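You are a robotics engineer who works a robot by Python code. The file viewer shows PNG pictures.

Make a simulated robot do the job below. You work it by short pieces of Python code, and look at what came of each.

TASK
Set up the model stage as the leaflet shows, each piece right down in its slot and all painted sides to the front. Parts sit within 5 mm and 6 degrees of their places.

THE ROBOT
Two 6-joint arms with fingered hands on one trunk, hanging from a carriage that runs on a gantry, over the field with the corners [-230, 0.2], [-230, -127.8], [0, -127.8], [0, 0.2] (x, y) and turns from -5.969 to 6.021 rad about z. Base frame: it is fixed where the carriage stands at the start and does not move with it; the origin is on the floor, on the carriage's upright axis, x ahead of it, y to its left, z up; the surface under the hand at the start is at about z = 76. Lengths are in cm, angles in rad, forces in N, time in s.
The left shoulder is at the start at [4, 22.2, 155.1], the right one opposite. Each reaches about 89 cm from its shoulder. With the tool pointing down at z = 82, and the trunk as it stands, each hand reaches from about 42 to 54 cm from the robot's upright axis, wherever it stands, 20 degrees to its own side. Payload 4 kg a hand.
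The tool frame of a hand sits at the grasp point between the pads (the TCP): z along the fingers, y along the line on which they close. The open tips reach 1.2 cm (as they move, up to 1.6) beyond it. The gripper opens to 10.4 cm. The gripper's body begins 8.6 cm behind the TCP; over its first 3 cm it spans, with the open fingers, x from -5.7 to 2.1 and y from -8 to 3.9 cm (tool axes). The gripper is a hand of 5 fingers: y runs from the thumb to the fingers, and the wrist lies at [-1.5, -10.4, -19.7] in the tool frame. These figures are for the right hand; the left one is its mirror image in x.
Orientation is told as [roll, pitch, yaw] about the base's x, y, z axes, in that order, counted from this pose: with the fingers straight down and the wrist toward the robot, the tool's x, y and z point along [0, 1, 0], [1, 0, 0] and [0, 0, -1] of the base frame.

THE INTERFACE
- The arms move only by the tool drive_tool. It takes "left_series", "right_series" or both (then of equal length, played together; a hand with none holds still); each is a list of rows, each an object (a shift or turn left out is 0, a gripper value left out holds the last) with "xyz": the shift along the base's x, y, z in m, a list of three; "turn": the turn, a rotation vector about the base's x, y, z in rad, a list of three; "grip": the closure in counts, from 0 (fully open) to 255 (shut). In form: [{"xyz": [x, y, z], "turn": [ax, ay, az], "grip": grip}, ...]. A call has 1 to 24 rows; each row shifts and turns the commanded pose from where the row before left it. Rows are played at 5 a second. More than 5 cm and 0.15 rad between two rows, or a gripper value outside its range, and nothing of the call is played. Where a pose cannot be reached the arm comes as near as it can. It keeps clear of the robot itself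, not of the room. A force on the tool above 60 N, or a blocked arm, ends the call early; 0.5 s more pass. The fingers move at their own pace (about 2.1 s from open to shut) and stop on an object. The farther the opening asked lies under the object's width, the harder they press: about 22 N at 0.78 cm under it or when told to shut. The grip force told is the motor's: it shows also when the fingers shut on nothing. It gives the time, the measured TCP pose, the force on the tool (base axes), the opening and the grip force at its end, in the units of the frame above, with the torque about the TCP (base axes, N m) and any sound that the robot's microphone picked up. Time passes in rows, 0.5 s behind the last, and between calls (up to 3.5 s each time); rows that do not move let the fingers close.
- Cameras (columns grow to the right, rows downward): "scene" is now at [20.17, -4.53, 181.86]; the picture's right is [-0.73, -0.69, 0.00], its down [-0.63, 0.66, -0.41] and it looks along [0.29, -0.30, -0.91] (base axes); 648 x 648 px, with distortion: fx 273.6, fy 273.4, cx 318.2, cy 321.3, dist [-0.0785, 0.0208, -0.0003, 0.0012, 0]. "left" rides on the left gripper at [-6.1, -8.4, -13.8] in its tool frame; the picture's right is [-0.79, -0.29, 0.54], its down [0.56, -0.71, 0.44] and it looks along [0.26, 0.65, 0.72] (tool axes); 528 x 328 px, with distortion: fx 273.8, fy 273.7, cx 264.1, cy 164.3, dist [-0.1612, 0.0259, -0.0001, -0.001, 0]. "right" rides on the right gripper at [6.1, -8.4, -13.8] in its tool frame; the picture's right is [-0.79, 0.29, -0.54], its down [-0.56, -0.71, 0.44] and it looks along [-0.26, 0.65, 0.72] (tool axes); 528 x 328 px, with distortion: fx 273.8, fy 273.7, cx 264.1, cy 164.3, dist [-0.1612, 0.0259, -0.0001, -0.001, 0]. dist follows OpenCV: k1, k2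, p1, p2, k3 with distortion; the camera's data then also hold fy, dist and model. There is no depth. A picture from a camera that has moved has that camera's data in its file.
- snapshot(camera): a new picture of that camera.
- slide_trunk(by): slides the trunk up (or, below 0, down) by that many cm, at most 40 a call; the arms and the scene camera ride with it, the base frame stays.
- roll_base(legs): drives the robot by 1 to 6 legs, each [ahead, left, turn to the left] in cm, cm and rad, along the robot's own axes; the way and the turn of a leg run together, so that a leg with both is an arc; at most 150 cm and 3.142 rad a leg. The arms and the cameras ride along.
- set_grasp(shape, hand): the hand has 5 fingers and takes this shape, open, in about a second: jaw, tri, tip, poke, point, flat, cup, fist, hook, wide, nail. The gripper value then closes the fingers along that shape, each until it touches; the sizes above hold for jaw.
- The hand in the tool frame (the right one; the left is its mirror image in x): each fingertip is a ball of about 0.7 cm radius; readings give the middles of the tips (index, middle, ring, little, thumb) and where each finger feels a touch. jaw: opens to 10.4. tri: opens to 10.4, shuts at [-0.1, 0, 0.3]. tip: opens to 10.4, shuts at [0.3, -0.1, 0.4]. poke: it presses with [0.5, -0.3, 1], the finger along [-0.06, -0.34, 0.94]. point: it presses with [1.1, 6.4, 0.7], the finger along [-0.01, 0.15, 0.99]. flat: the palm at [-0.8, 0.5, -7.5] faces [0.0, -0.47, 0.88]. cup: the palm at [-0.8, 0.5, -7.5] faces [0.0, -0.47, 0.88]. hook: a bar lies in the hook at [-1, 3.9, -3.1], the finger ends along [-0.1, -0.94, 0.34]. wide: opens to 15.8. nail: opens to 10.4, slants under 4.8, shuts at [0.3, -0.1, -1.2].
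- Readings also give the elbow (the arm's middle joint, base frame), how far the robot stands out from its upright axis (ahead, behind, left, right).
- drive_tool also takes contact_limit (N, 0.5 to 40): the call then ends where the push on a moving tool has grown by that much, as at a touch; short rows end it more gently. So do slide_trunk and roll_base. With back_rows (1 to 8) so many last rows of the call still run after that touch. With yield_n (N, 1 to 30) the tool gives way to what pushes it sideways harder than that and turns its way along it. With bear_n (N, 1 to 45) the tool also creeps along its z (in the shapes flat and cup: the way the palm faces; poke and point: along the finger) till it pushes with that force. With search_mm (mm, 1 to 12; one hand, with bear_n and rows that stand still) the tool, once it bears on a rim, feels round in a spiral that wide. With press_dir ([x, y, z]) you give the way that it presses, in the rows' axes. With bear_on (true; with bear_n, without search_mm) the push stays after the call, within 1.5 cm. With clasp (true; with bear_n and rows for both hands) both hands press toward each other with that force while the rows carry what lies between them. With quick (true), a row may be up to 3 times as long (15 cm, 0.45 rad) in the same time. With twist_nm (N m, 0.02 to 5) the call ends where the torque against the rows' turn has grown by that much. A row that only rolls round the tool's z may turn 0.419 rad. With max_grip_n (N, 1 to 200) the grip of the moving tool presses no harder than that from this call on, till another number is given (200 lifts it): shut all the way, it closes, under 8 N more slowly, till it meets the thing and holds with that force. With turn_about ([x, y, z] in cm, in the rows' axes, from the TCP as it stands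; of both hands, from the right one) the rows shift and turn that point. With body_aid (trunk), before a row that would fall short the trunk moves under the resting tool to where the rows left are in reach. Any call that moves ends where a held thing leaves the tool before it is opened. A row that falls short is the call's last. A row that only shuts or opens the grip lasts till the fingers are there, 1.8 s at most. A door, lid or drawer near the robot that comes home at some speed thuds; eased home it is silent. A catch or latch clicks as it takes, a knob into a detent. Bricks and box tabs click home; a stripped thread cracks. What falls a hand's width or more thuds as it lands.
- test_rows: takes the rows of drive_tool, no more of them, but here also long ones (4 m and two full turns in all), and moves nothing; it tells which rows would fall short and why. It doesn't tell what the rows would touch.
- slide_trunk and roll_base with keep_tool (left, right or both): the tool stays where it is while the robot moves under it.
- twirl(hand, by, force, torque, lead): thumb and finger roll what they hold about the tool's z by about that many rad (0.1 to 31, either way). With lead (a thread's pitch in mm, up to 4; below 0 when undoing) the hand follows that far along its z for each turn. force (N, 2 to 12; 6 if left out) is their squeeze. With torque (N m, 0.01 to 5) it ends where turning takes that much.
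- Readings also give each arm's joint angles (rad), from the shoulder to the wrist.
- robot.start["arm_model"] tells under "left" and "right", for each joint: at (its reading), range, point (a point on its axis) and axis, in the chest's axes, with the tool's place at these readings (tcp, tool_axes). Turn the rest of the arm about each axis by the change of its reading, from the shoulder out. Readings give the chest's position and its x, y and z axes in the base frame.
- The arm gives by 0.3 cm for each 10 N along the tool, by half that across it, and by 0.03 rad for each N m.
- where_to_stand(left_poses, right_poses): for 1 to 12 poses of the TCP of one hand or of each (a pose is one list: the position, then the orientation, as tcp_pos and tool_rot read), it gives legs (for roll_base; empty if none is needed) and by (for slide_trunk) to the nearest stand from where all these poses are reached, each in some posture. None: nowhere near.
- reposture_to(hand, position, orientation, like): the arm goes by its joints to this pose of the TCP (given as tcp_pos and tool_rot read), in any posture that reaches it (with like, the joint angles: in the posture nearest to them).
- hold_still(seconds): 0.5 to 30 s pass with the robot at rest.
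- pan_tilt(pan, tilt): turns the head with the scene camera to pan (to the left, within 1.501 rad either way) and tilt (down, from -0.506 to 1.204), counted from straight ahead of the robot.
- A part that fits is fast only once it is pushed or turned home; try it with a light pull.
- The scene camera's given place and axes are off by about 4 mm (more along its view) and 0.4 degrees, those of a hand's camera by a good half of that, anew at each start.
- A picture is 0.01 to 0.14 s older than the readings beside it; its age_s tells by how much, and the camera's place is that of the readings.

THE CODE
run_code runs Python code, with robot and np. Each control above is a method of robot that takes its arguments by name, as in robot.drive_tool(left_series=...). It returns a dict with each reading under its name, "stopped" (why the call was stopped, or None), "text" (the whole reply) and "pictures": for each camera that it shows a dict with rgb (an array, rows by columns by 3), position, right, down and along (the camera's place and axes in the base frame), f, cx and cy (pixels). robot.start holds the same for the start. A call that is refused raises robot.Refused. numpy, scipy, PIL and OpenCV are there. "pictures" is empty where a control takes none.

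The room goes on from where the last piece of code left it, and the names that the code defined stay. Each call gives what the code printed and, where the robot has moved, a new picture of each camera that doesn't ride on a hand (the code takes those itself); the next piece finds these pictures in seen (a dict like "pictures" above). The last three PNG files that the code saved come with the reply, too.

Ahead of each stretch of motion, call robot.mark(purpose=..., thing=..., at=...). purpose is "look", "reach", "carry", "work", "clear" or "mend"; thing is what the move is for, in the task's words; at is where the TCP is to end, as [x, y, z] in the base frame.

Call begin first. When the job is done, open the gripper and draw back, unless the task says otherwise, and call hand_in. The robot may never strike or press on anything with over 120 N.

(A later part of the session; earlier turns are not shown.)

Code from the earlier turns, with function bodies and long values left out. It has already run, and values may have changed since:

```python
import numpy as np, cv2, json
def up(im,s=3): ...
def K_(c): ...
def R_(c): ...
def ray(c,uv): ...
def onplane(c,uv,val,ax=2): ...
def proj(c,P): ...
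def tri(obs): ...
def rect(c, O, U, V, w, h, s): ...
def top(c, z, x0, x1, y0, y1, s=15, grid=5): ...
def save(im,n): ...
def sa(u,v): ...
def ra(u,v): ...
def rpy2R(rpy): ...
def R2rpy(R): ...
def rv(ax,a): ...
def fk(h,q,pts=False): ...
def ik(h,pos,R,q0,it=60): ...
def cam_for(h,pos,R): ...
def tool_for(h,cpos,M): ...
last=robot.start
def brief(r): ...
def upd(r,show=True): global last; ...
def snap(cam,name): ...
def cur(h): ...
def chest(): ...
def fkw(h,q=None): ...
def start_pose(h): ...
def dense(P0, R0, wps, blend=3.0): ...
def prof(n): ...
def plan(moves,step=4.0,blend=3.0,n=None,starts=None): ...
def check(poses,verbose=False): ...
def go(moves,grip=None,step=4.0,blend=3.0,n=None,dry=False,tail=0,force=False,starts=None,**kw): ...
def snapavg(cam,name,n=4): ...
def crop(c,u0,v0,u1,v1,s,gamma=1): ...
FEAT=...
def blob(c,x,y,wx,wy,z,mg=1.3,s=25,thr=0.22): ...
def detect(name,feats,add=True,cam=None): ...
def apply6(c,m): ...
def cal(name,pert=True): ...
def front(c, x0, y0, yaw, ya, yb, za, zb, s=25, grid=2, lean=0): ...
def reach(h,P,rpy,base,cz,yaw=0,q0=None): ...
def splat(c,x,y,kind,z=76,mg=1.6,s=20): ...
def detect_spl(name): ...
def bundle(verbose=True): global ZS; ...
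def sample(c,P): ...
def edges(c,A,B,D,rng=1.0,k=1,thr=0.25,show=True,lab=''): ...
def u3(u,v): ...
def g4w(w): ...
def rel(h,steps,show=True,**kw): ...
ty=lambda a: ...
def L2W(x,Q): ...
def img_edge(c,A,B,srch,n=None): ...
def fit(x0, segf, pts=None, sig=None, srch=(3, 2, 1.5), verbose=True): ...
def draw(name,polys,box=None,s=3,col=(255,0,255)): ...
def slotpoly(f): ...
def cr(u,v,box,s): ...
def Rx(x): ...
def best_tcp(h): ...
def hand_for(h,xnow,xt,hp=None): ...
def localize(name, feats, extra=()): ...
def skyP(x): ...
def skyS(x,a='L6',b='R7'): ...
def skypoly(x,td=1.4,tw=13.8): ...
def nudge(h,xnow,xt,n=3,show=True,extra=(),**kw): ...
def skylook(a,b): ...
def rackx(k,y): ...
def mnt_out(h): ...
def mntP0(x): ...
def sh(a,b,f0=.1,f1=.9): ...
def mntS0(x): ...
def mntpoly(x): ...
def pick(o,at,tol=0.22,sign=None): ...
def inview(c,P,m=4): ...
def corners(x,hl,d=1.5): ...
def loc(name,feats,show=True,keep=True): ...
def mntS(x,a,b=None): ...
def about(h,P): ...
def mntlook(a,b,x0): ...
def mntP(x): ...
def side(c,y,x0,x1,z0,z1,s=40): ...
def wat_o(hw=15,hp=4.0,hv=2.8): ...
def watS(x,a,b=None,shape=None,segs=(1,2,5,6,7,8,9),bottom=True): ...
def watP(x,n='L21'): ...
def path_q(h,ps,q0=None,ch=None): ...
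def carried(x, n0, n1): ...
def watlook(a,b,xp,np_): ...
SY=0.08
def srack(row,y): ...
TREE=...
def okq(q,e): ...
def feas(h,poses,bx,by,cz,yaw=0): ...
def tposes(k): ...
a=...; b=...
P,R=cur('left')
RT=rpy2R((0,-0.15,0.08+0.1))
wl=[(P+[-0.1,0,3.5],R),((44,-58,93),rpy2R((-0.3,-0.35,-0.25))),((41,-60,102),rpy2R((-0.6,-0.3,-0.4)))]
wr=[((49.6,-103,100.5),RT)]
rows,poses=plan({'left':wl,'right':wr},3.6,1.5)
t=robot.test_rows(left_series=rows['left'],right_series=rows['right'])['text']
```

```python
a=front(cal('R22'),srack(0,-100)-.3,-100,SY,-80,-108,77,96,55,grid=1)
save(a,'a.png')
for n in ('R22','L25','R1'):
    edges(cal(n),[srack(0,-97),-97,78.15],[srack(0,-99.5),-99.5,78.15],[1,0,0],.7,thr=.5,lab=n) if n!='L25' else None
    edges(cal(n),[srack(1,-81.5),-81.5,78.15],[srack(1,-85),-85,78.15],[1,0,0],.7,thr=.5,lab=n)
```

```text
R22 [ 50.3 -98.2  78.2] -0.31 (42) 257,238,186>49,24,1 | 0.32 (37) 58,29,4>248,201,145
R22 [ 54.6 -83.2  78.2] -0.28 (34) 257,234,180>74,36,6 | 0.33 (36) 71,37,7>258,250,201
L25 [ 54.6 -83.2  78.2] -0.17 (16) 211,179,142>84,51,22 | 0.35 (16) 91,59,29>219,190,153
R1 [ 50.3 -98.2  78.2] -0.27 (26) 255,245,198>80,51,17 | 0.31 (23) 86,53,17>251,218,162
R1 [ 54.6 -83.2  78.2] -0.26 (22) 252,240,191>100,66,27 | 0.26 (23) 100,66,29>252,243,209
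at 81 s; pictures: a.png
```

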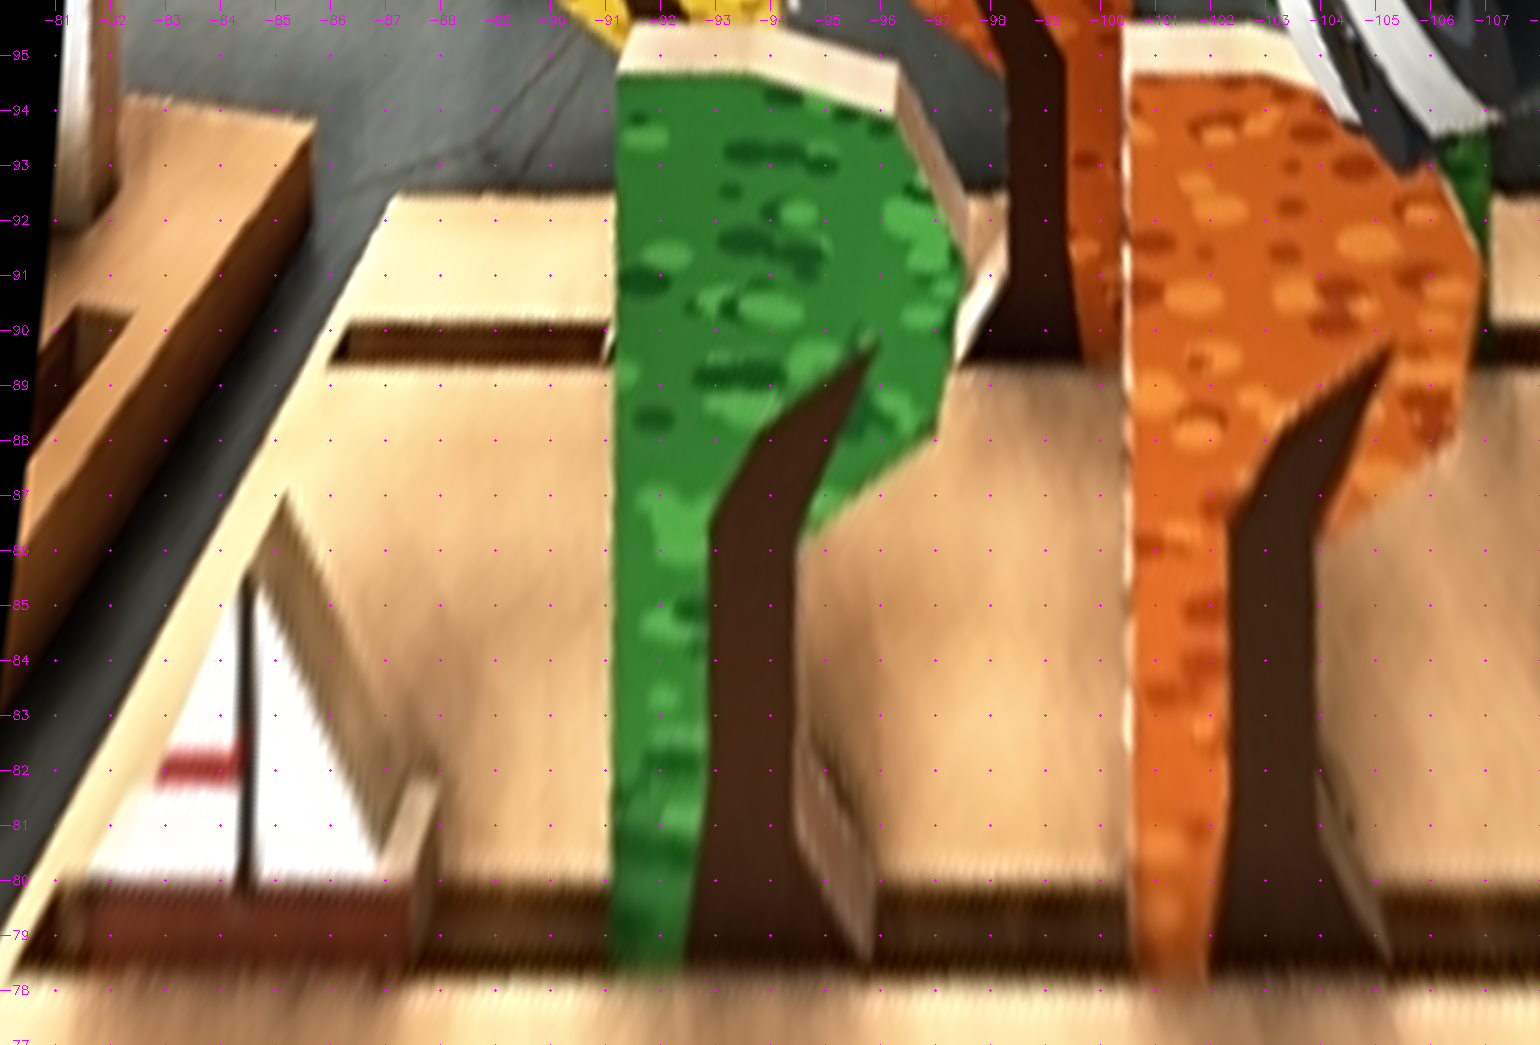

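```python
HP=np.array([(0,470),(100,400),(240,365),(420,290),(520,262),(595,275),(645,330),(755,420),(790,485),(852,548),(868,600),(890,690),(895,760),(815,830),(680,870),(615,820),(520,750),(465,790),(400,890),(300,990),(0,990)])/3.
MASK={}
for h in('left','right'):
    m=np.zeros((328,528),np.uint8);q=HP.copy()
    if h=='right':q[:,0]=528-q[:,0];q[:,1]-=3
    cv2.fillPoly(m,[q.round().astype(np.int32)],1)
    if h=='right':
        q[:,1]+=4;cv2.fillPoly(m,[q.round().astype(np.int32)],1)
    MASK[h]=cv2.dilate(m,np.ones((5,5),np.uint8))
_img_edge=img_edge
def img_edge(c,A,B,srch,n=None):
    o=_img_edge(c,A,B,srch,n);m=MASK.get(c['cam']) if not c.get('nomask') else None
    return [e for e in o if m is None or not m[int(np.clip(e[1][1],0,327)),int(np.clip(e[1][0],0,527))]]
TV=np.array([(0,0),(0,16.3),(2.4,16.3),(5.05,15.6),(6.35,12.9),(5.9,9.9),(3.35,7.9),(3.3,2.6),(4.55,0),(1.3,0),(1.7,2.8),(1.75,8.2),(2.65,9.7),(4.85,11.7)],float)-[2.25,0]
TE=[(0,1),(1,2),(2,3),(3,4),(4,5),(5,6),(6,7),(7,8),(9,10),(10,11),(11,12),(12,13),(13,6)]
def segs(x,V,E,views,mir=1,f=.12):
    W=L2W(x,np.c_[V[:,0]*mir,V[:,1],-.3*np.ones(len(V))]);return [(n,*sh(W[a],W[b],f,1-f)) for n in views for a,b in E]
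def tshape(x):
    V=TV.copy();V[1:]+=x[6:].reshape(-1,2);V[1,0]=V[0,0];V[8,1]=V[9,1]=0;V[2,1]=V[1,1];return V
xg=fit(np.r_[srack(0,-93.4),-93.4,78.15,0,0.005,SY,np.zeros(26)],lambda x:segs(x,tshape(x),TE,['R22','R1']),sig=np.r_[.02,.3,.03,.002,.03,.01,[.2]*26],srch=(2,1.5,1.2))
TV=tshape(xg);print(TV.round(2).tolist())
XT={}
for k,(row,y) in TREE.items():
    if k=='boat':continue
    mir=1 if k[1]=='L' else -1
    E=TE if row==0 else TE[:5]
    XT[k]=fit([srack(row,y+.15),y+.15,78.15,0,0,SY],lambda x:segs(x,TV,E,['R22','R1'],mir),sig=[.03,.5,.03,.002,.03,.01],srch=(3,2,1.5),verbose=False);print(k,XT[k].round(3),L2W(XT[k],[0,15,0]).round(2))
def tpoly(x,mir,td=1.45):
    V=np.r_[TV[:9],[[2.2,0],[2.2,-td],[-2.2,-td],[-2.2,0]],TV[:1]];return L2W(x,np.c_[V[:,0]*mir,V[:,1],-.3*np.ones(len(V))])
save(draw('R22',[tpoly(x,1 if k[1]=='L' else -1) for k,x in XT.items()],(0,80,340,328),4.5),'a.png')
```

```text
fit [ 4.9950e+01 -9.3303e+01  7.8139e+01 -1.0000e-03  1.2000e-02  7.9000e-02
 -0.0000e+00 -1.0200e-01  3.2000e-02 -0.0000e+00  3.4000e-02 -1.9200e-01
  1.0600e-01 -2.0000e-03  1.9300e-01 -9.1000e-02 -4.0000e-03 -2.1500e-01
  5.4000e-02  8.1000e-02  2.0300e-01  0.0000e+00 -7.4000e-02  0.0000e+00
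  5.1000e-02  1.2000e-02  3.7000e-02 -4.5000e-02  4.0000e-02 -2.0000e-03
  1.0300e-01 -1.8400e-01] 
 sd [0.021 0.028 0.032 0.002 0.003 0.008 0.2   0.081 0.149 0.2   0.089 0.099
 0.112 0.167 0.142 0.137 0.056 0.121 0.062 0.214 0.175 0.2   0.126 0.2
 0.07  0.199 0.083 0.18  0.154 0.156 0.097 0.164]
  res ['R22:8 0.14/0.09', 'R22:3 0.10/0.04', 'R22:3 0.02/0.06', 'R22:2 -0.16/0.04', 'R22:1 0.20/0.00', 'R22:3 -0.04/0.09', 'R22:2 -0.00/0.05', 'R22:1 -0.06/0.00', 'R22:1 0.35/0.00', 'R22:2 0.22/0.09', 'R22:1 0.23/0.00', 'R22:2 0.15/0.15', 'R22:2 0.03/0.09', 'R1:8 -0.63/0.61', 'R1:2 -0.35/0.02', 'R1:2 -0.06/0.05', 'R1:2 0.40/0.03', 'R1:1 -0.29/0.00', 'R1:1 0.93/0.00', 'R1:0 0.00/0.00', 'R1:1 0.44/0.00', 'R1:1 -0.82/0.00', 'R1:2 -0.76/0.03', 'R1:1 -0.98/0.00', 'R1:1 -0.74/0.00', 'R1:1 -0.23/0.00']
[[-2.25, 0.0], [-2.25, 16.2], [0.18, 16.2], [2.83, 15.41], [4.21, 12.9], [3.84, 9.81], [1.1, 7.69], [1.1, 2.68], [2.5, 0.0], [-1.02, 0.0], [-0.5, 2.81], [-0.46, 8.16], [0.44, 9.7], [2.7, 11.52]]
oR [ 5.5832e+01 -9.9045e+01  7.8139e+01  1.0000e-03  9.0000e-03  7.6000e-02] [ 55.97 -99.06  93.14]
yR [ 5.5070e+01 -8.9590e+01  7.8152e+01 -1.0000e-03  9.0000e-03  8.1000e-02] [ 55.2  -89.57  93.15]
gR [ 5.65570e+01 -1.08323e+02  7.81520e+01  0.00000e+00 -4.00000e-03
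  8.20000e-02] [  56.49 -108.33   93.15]
oL [ 5.08060e+01 -1.02893e+02  7.79080e+01 -0.00000e+00  1.60000e-02
  6.80000e-02] [  51.04 -102.87   92.91]
yL [ 5.14770e+01 -1.12485e+02  7.80290e+01 -1.00000e-03  1.70000e-02
  6.60000e-02] [  51.74 -112.45   93.03]
gL [ 4.9955e+01 -9.3301e+01  7.8137e+01 -1.0000e-03  1.2000e-02  7.9000e-02] [ 50.13 -93.27  93.14]
at 81 s; pictures: a.png
```

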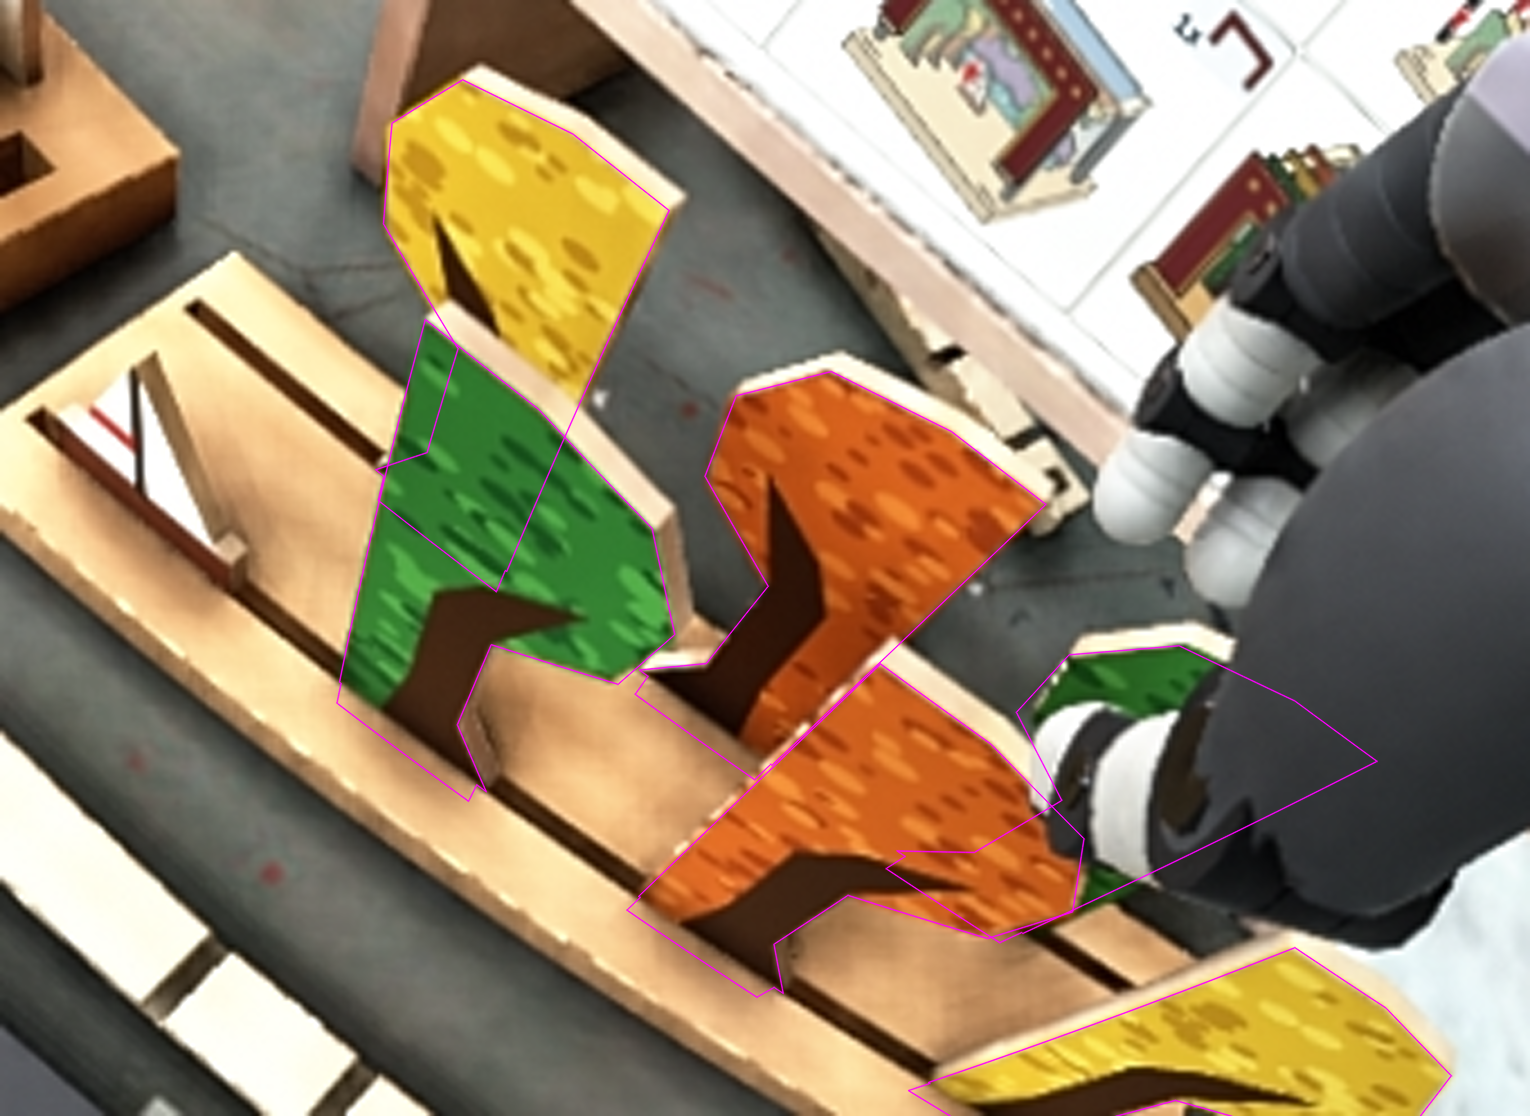

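```python
Pg=np.array([50.9,-102.65,92.9])
go({'right':[(Pg+[-0.1,0,3],RT),(Pg,RT)]},step=2.2,blend=1)
robot.mark(purpose='carry',thing='left orange tree',at=[45.2,-45.6,93.9])
rel('right',[{'g':255},{'d':(0,0,0.4)},{'d':(0,0,1.0)},{'d':(-0.2,0,1.5)},{'d':(-1.2,0,1.3),'t':(0,0,-0.015)},{'d':(-2.2,0,0.5),'t':(0,0,-0.03)},{'d':(-1.9,0,0),'t':(0,0,-0.025)},{'d':(-0.8,0,0),'t':(0,0,-0.01)}])
R23=snapavg('right','R23',3);L26=snapavg('left','L26',2);up(R23['rgb']).save('a.png');save(crop(L26,330,20,500,250,5),'b.png')
```

```text
check right n 5 min margin 0.39 max err 0.00 max dq 0.06 q_end [ 0.01 -0.01  0.    1.81  0.15 -1.05 -0.21]
t 82.4 stopped=None base [-0.41, -78.09, -0.002] chest [-0.12, -78.03, 141.19]
 left pos [40.91, -59.93, 102.18] rot [-0.596, -0.306, -0.406] F [0.3, 0.1, 0.3] T [-0.01, 0.0, -0.03] w 1.51 gf 0.2
 right pos [50.89, -102.56, 92.88] rot [-0.003, -0.151, 0.184] F [0.3, -0.3, 0.4] T [0.01, 0.03, -0.01] w 2.63 gf 0.1
  right joints allow a turn about the tool's z of: [0.524, -1.92]
  err right [-0.01  0.09 -0.02] [-0.003 -0.002  0.004] fk [ 0.13 -0.06  0.05]
t 85.6 stop=None right [44.68, -102.66, 97.64] [-0.003, -0.156, 0.105] F [-0.2, -0.2, -1.6] T [0.02, 0.03, -0.02] w 0.25 gf 21.9
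    right_touch [[0.76, 0.32, 0.3], [-1.04, 0.21, 0.29], None, None, [0.02, -0.3, 0.32]]
at 86 s; pictures: scene, a.png, b.png
```

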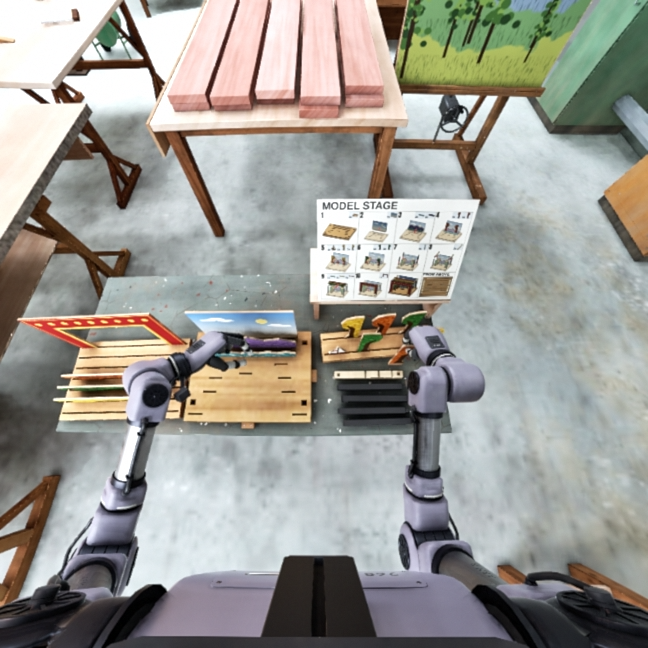

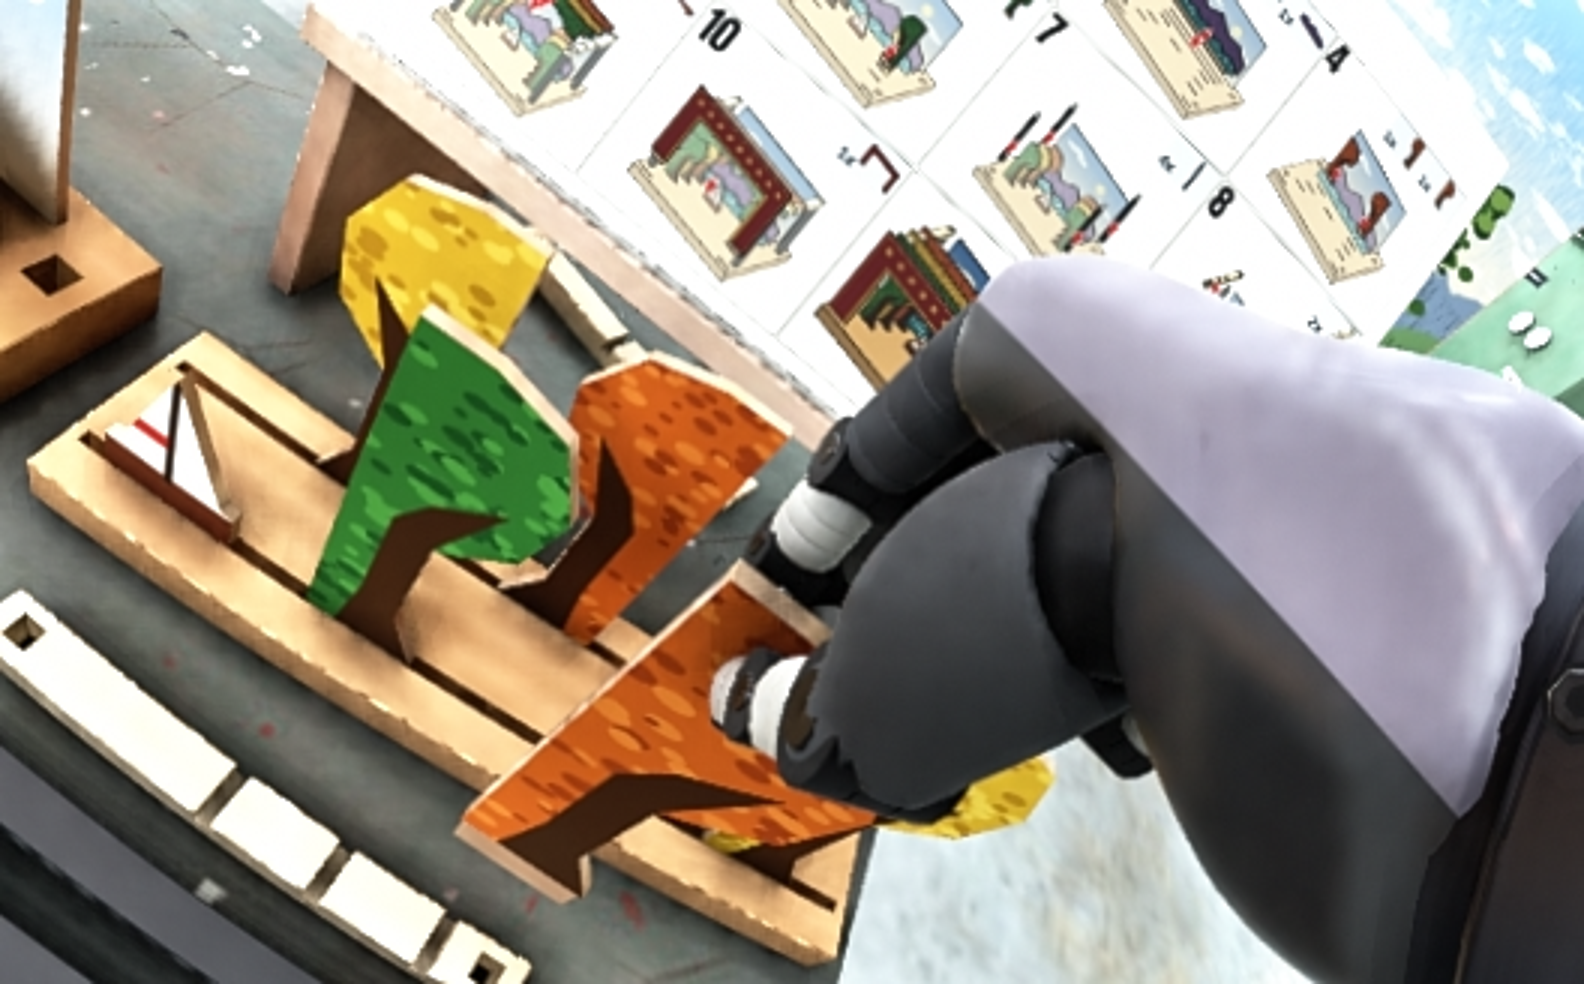

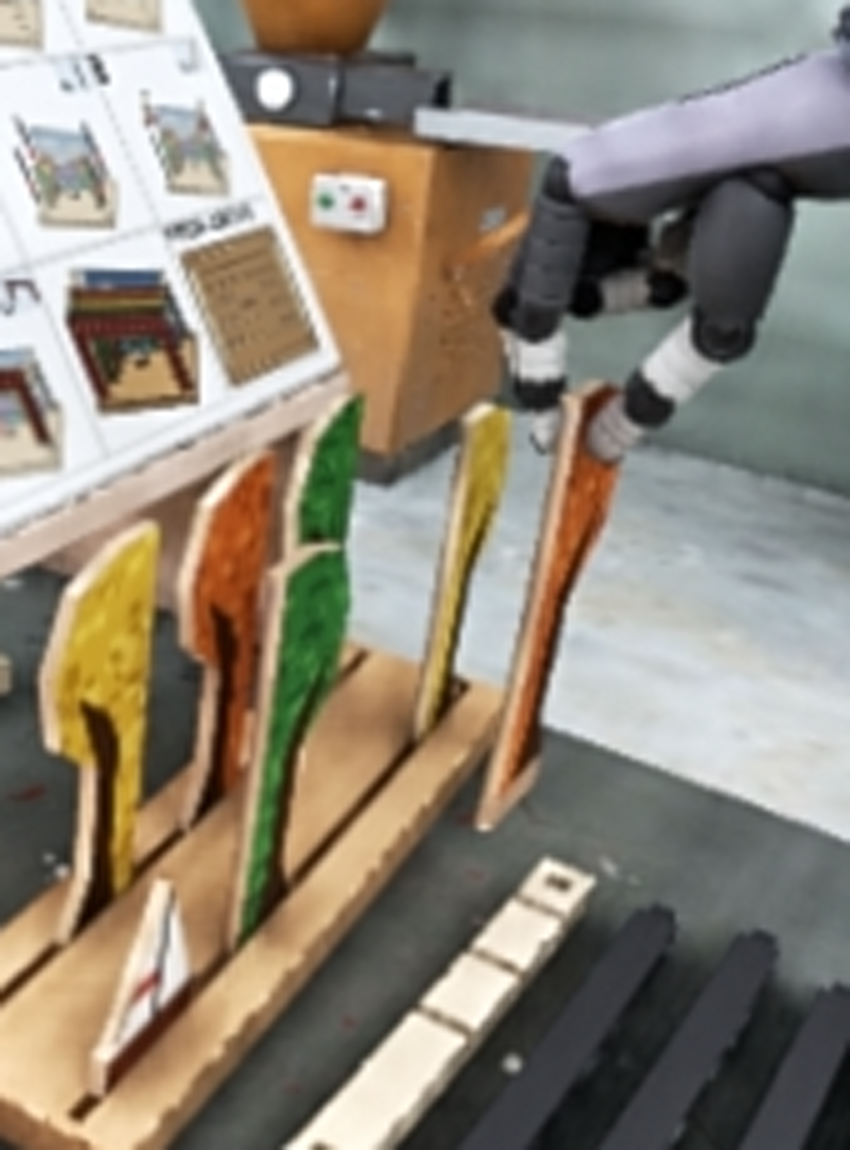

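```python
TV=np.r_[TV[:14],[[-2.25,-1.45],[2.15,-1.45],[2.15,0]]]
TE2=TE+[(14,15),(0,14),(15,16),(0,16)]
TV0=TV.copy()
def tshape(d):
    V=TV0+d.reshape(-1,2);V[0]=[-2.25,0];V[1,0]=V[14,0]=-2.25;V[8,1]=V[9,1]=V[16,1]=0;V[2,1]=V[1,1];V[15,1]=V[14,1];V[16,0]=V[15,0];return V
def tP(x,n,pts,mir=1,V=None):
    V=TV if V is None else V
    return [(n,L2W(x,[V[i,0]*mir,V[i,1],-.3]),uv) for i,uv in pts.items()]
xh=fit([44.6,-102.8,82.9,0,0,0],None,lambda x:tP(x,'R23',{1:u3(729,580),14:u3(459,833),15:u3(567,903),13:u3(785,801),11:u3(612,777),8:u3(578,893)}))
def allS(x):
    V=tshape(x[24:])
    return segs(x[0:6],V,TE,['R22'])+segs(x[6:12],V,TE,['R23'])+segs(x[12:18],V,TE2,['R23'])+segs(x[18:24],V,TE[:6]+TE[8:],['R23'],-1)
x0=np.r_[XT['gL'],XT['gL'],xh,XT['oR'],np.zeros(34)]
sg=np.r_[[.05,.2,.06,.002,.02,.01]*2,.15,.2,.12,.03,.05,.1,[.05,.2,.06,.002,.02,.01],[.25]*34]
xx=fit(x0,allS,sig=sg,srch=(2.5,1.5,1.2),verbose=False)
TV=tshape(xx[24:]);print(xx[:24].reshape(4,6).round(3),TV.round(2).tolist())
xt=fit(xx[12:18],lambda x:segs(x,TV,TE2,['R23']),sig=[.15,.2,.1,.03,.05,.1],srch=(1.5,1.2))
def tpoly(x,mir):
    V=TV[[0,1,2,3,4,5,6,7,8,16,15,14,0]];return L2W(x,np.c_[V[:,0]*mir,V[:,1],-.3*np.ones(len(V))])
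save(draw('R23',[tpoly(xt,1),tpoly(xx[6:12],1),tpoly(xx[18:24],-1)],(90,90,310,310),6),'a.png')
save(draw('L26',[tpoly(xt,1)],(400,80,480,200),8),'b.png')
```

```text
pts [ 4.46140e+01 -1.03037e+02  8.25310e+01 -1.00000e-02  8.00000e-03
 -1.50000e-02] [[-1.0, 0.7], [-1.3, -0.7], [-2.2, -0.5], [0.2, -0.0], [1.9, -1.4], [2.4, 1.9]]
[[ 4.99850e+01 -9.32390e+01  7.81190e+01 -1.00000e-03  1.40000e-02
   7.60000e-02]
 [ 4.98960e+01 -9.33180e+01  7.81210e+01 -0.00000e+00  8.00000e-03
   7.60000e-02]
 [ 4.45380e+01 -1.02883e+02  8.25880e+01 -1.00000e-03  1.10000e-02
  -1.00000e-02]
 [ 5.57830e+01 -9.91720e+01  7.80870e+01 -2.00000e-03  8.00000e-03
   7.90000e-02]] [[-2.25, 0.0], [-2.25, 16.12], [0.23, 16.12], [2.91, 15.32], [4.31, 12.65], [3.8, 9.66], [1.15, 7.58], [1.16, 2.66], [2.47, 0.0], [-1.01, 0.0], [-0.47, 2.81], [-0.47, 8.07], [0.49, 9.69], [2.74, 11.38], [-2.25, -1.54], [2.35, -1.54], [2.35, 0.0]]
fit [ 4.45240e+01 -1.02875e+02  8.26240e+01 -1.00000e-03  1.10000e-02
 -9.00000e-03] 
 sd [0.033 0.023 0.083 0.002 0.003 0.007]
  res ['R23:12 0.05/0.12', 'R23:0 0.00/0.00', 'R23:0 0.00/0.00', 'R23:0 0.00/0.00', 'R23:0 0.00/0.00', 'R23:4 0.05/0.15', 'R23:3 0.04/0.02', 'R23:1 0.20/0.00', 'R23:1 0.01/0.00', 'R23:3 -0.01/0.01', 'R23:2 0.03/0.02', 'R23:0 0.00/0.00', 'R23:2 -0.09/0.06', 'R23:4 -0.00/0.02', 'R23:1 0.73/0.00', 'R23:1 -0.03/0.00', 'R23:4 -0.01/0.04']
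at 86 s; pictures: a.png, b.png
```

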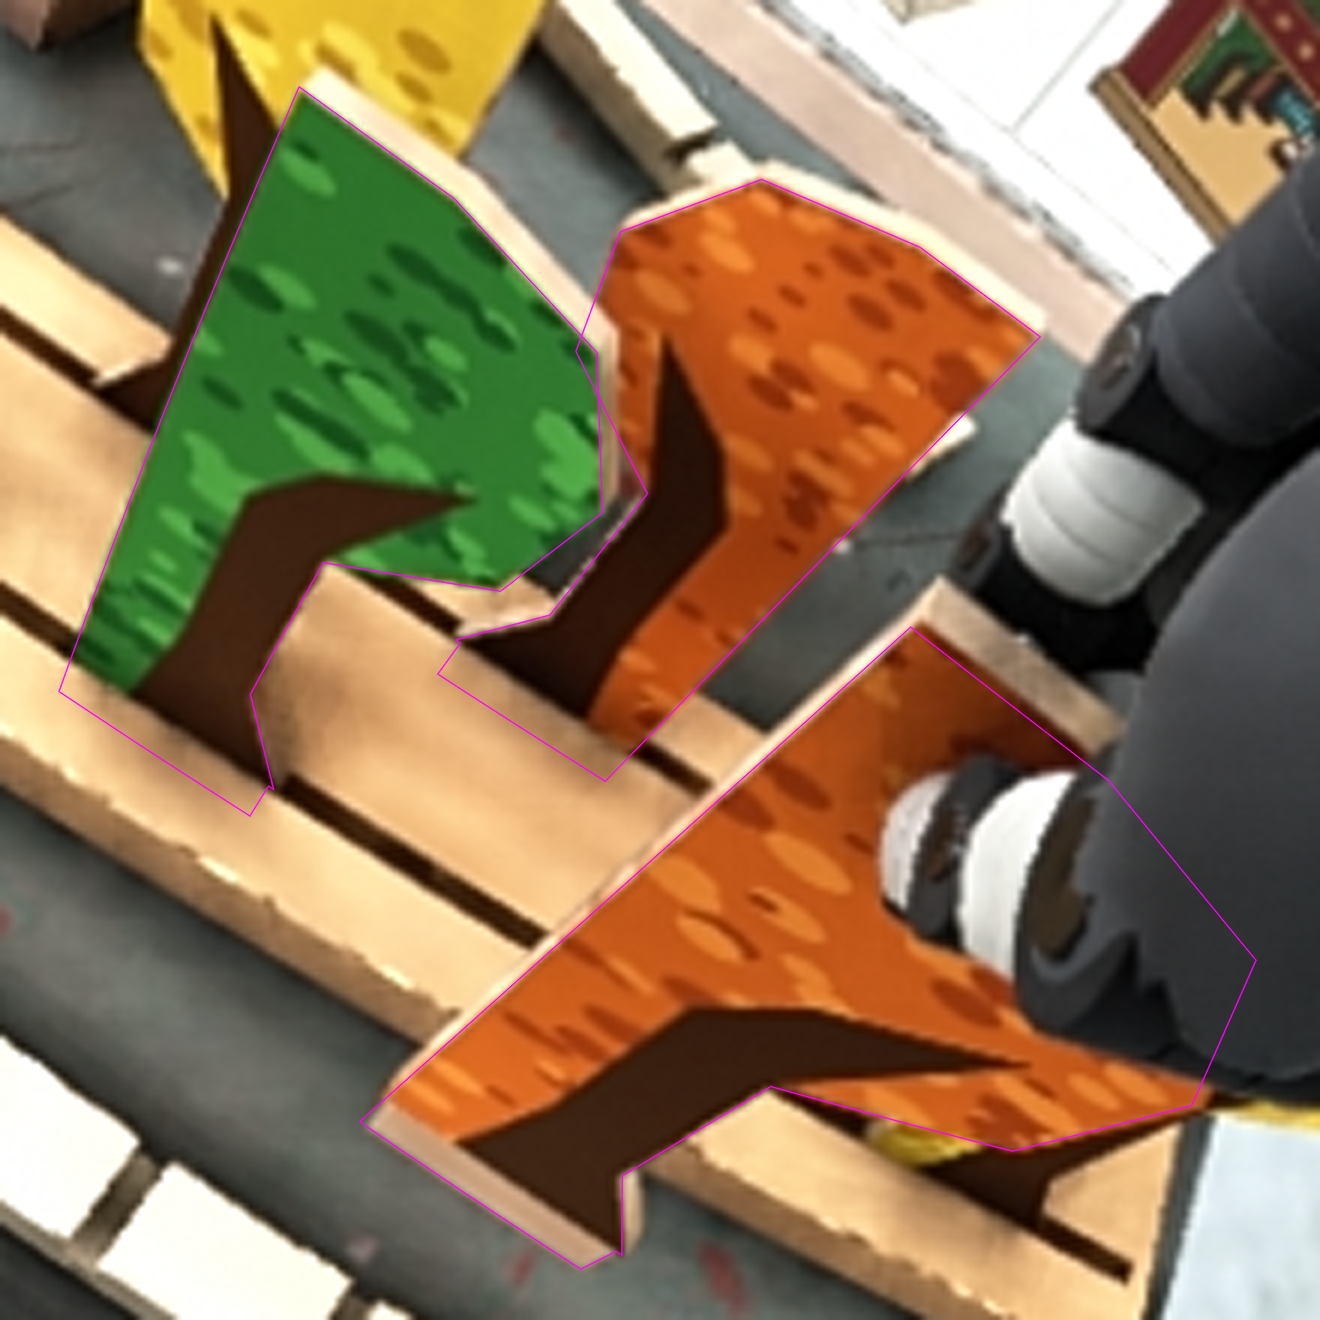

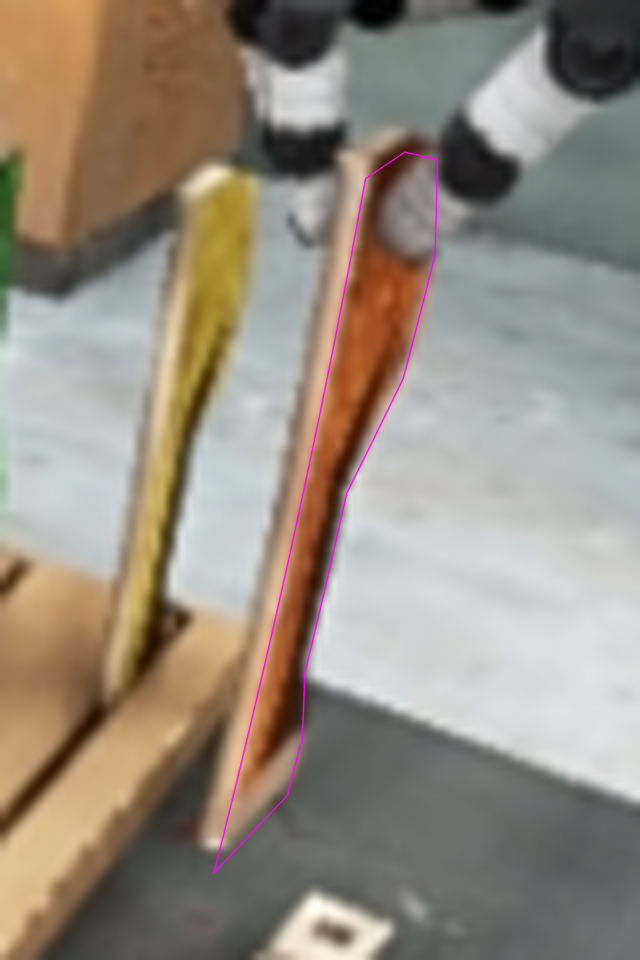

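```python
TV0=TV.copy();TV0=np.r_[TV0,[[-2.1,0]]];TV0[14]=[-2.1,-1.45];TV0[15]=[2.3,-1.45];TV0[16]=[2.3,0]
TE2=TE+[(14,15),(17,14),(15,16),(17,16)]
def tshape(d):
    V=TV0+d.reshape(-1,2);V[0]=[-2.25,0];V[1,0]=-2.25;V[8,1]=V[9,1]=V[16,1]=V[17,1]=0;V[2,1]=V[1,1];V[15,1]=V[14,1];V[16,0]=V[15,0];V[17,0]=V[14,0];return V
def allS(x):
    V=tshape(x[24:])
    return segs(x[0:6],V,TE,['R22'])+segs(x[6:12],V,TE,['R23'])+segs(x[12:18],V,TE2,['R23'])+segs(x[18:24],V,TE[:6]+TE[8:],['R23'],-1)+segs(x[12:18],V,[(0,1),(17,16),(14,15)],['L26'])
x0=np.r_[xx[:12],[44.5,-102.8,82.88,0,0.011,-0.01],xx[18:24],np.zeros(36)]
sg=np.r_[[.05,.2,.1,.002,.02,.01]*2,.15,.2,.04,.03,.05,.1,[.05,.2,.1,.002,.02,.01],[.25]*36]
xx=fit(x0,allS,sig=sg,srch=(2.5,1.5,1.2),verbose=False)
TV=tshape(xx[24:]);print(xx[:24].reshape(4,6).round(3),TV.round(2).tolist());xt=xx[12:18]
def tpoly(x,mir):
    V=TV[[0,1,2,3,4,5,6,7,8,16,15,14,17,0]];return L2W(x,np.c_[V[:,0]*mir,V[:,1],-.3*np.ones(len(V))])
save(np.hstack([draw('R23',[tpoly(xt,1)],(145,260,205,310),13),crop(R23,145,260,205,310,13)]),'a.png')
save(draw('L26',[tpoly(xt,1)],(400,80,480,200),8),'b.png')
```

```text
[[ 4.9998e+01 -9.3227e+01  7.8112e+01 -1.0000e-03  1.6000e-02  7.6000e-02]
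 [ 4.9890e+01 -9.3313e+01  7.8142e+01 -0.0000e+00  1.1000e-02  7.6000e-02]
 [ 4.4440e+01 -1.0283e+02  8.2858e+01  2.0000e-03  1.2000e-02 -1.1000e-02]
 [ 5.5771e+01 -9.9192e+01  7.8064e+01 -3.0000e-03  1.6000e-02  7.9000e-02]] [[-2.25, 0.0], [-2.25, 16.05], [0.23, 16.05], [2.92, 15.26], [4.33, 12.57], [3.8, 9.61], [1.14, 7.52], [1.16, 2.65], [2.44, 0.0], [-1.0, 0.0], [-0.46, 2.81], [-0.47, 8.0], [0.51, 9.66], [2.75, 11.32], [-2.15, -1.53], [2.33, -1.53], [2.33, 0.0], [-2.15, 0.0]]
at 86 s; pictures: a.png, b.png
```

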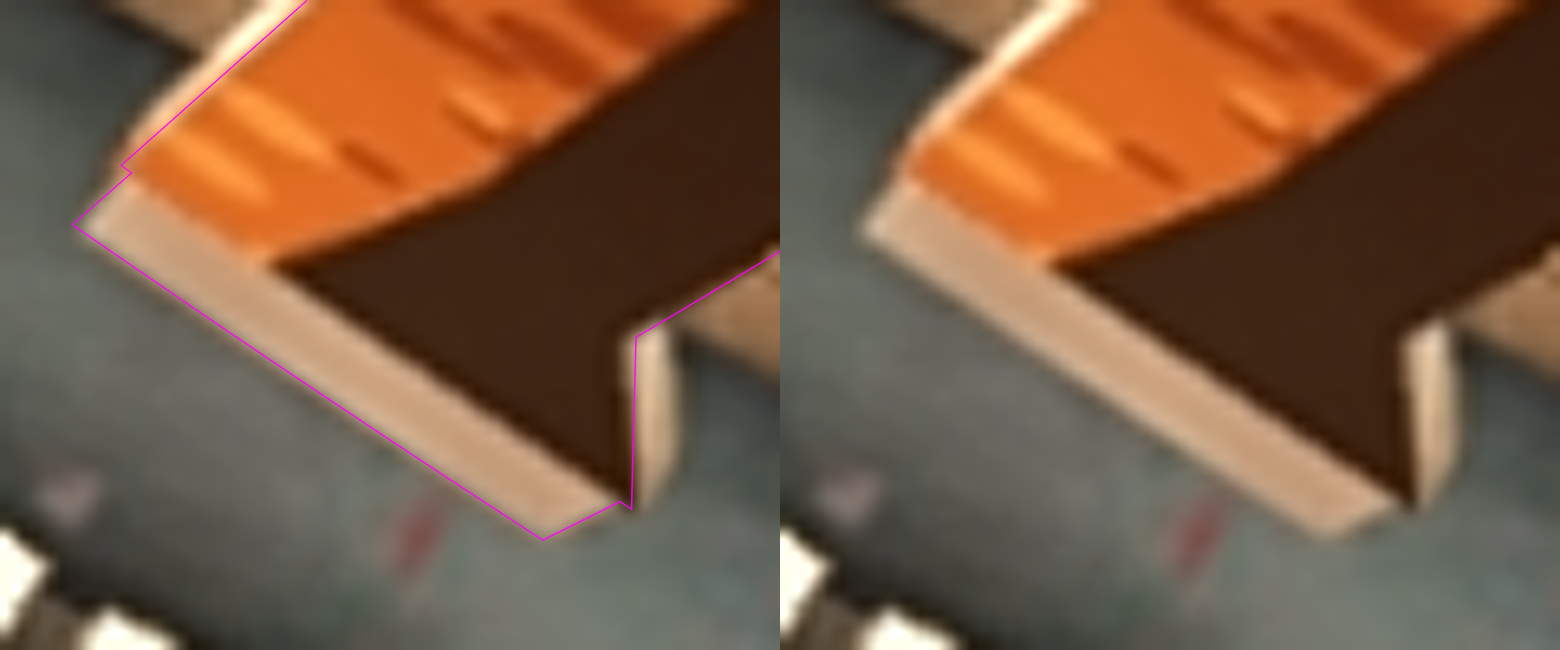

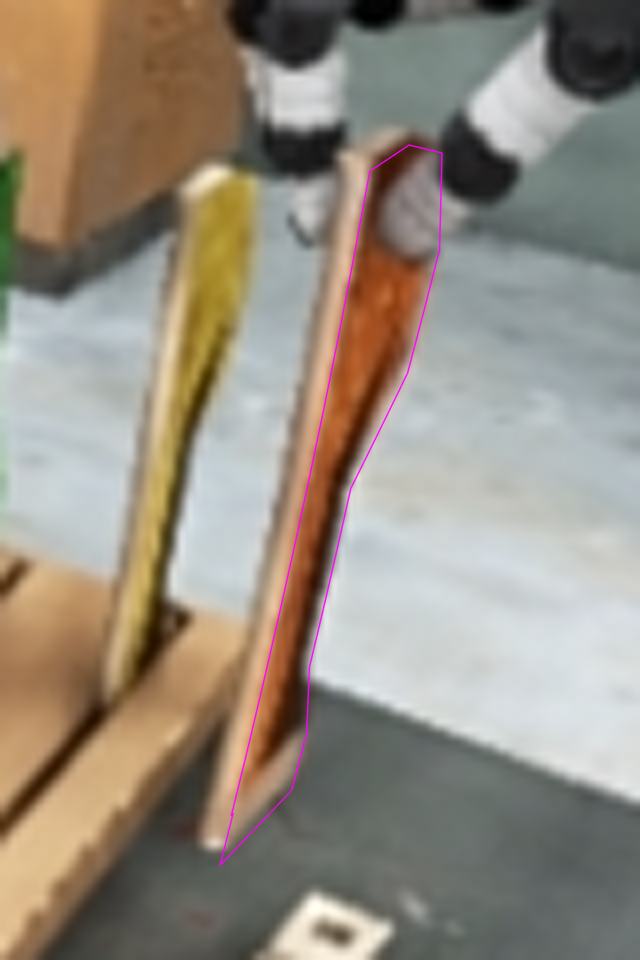

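```python
TV[14]=[-2.13,-1.48];TV[15]=[2.31,-1.48];TV[16]=[2.31,0];TV[17]=[-2.13,0];TU=0.09
upd(robot.roll_base(legs=[[0,58.2,0]]))
R24=snapavg('right','R24',3);L27=snapavg('left','L27',2);up(R24['rgb']).save('a.png');up(L27['rgb']).save('b.png')
```

```text
t 89.2 stopped=None base [0.06, -19.44, -0.015] chest [0.01, -19.56, 141.17]
 left pos [41.36, -1.86, 102.14] rot [-0.596, -0.306, -0.41] F [-0.4, 0.8, 0.5] T [0.04, 0.0, 0.0] w 1.51 gf 0.1
 right pos [44.9, -44.4, 97.56] rot [-0.003, -0.154, 0.092] F [0.4, 0.2, -0.7] T [-0.01, 0.0, 0.02] w 0.25 gf 22.0
  right_touch: [[0.66, 0.33, 0.27], [-1.0, 0.15, 0.31], None, None, [0.03, -0.46, 0.3]]
at 89 s; pictures: scene, a.png, b.png
```

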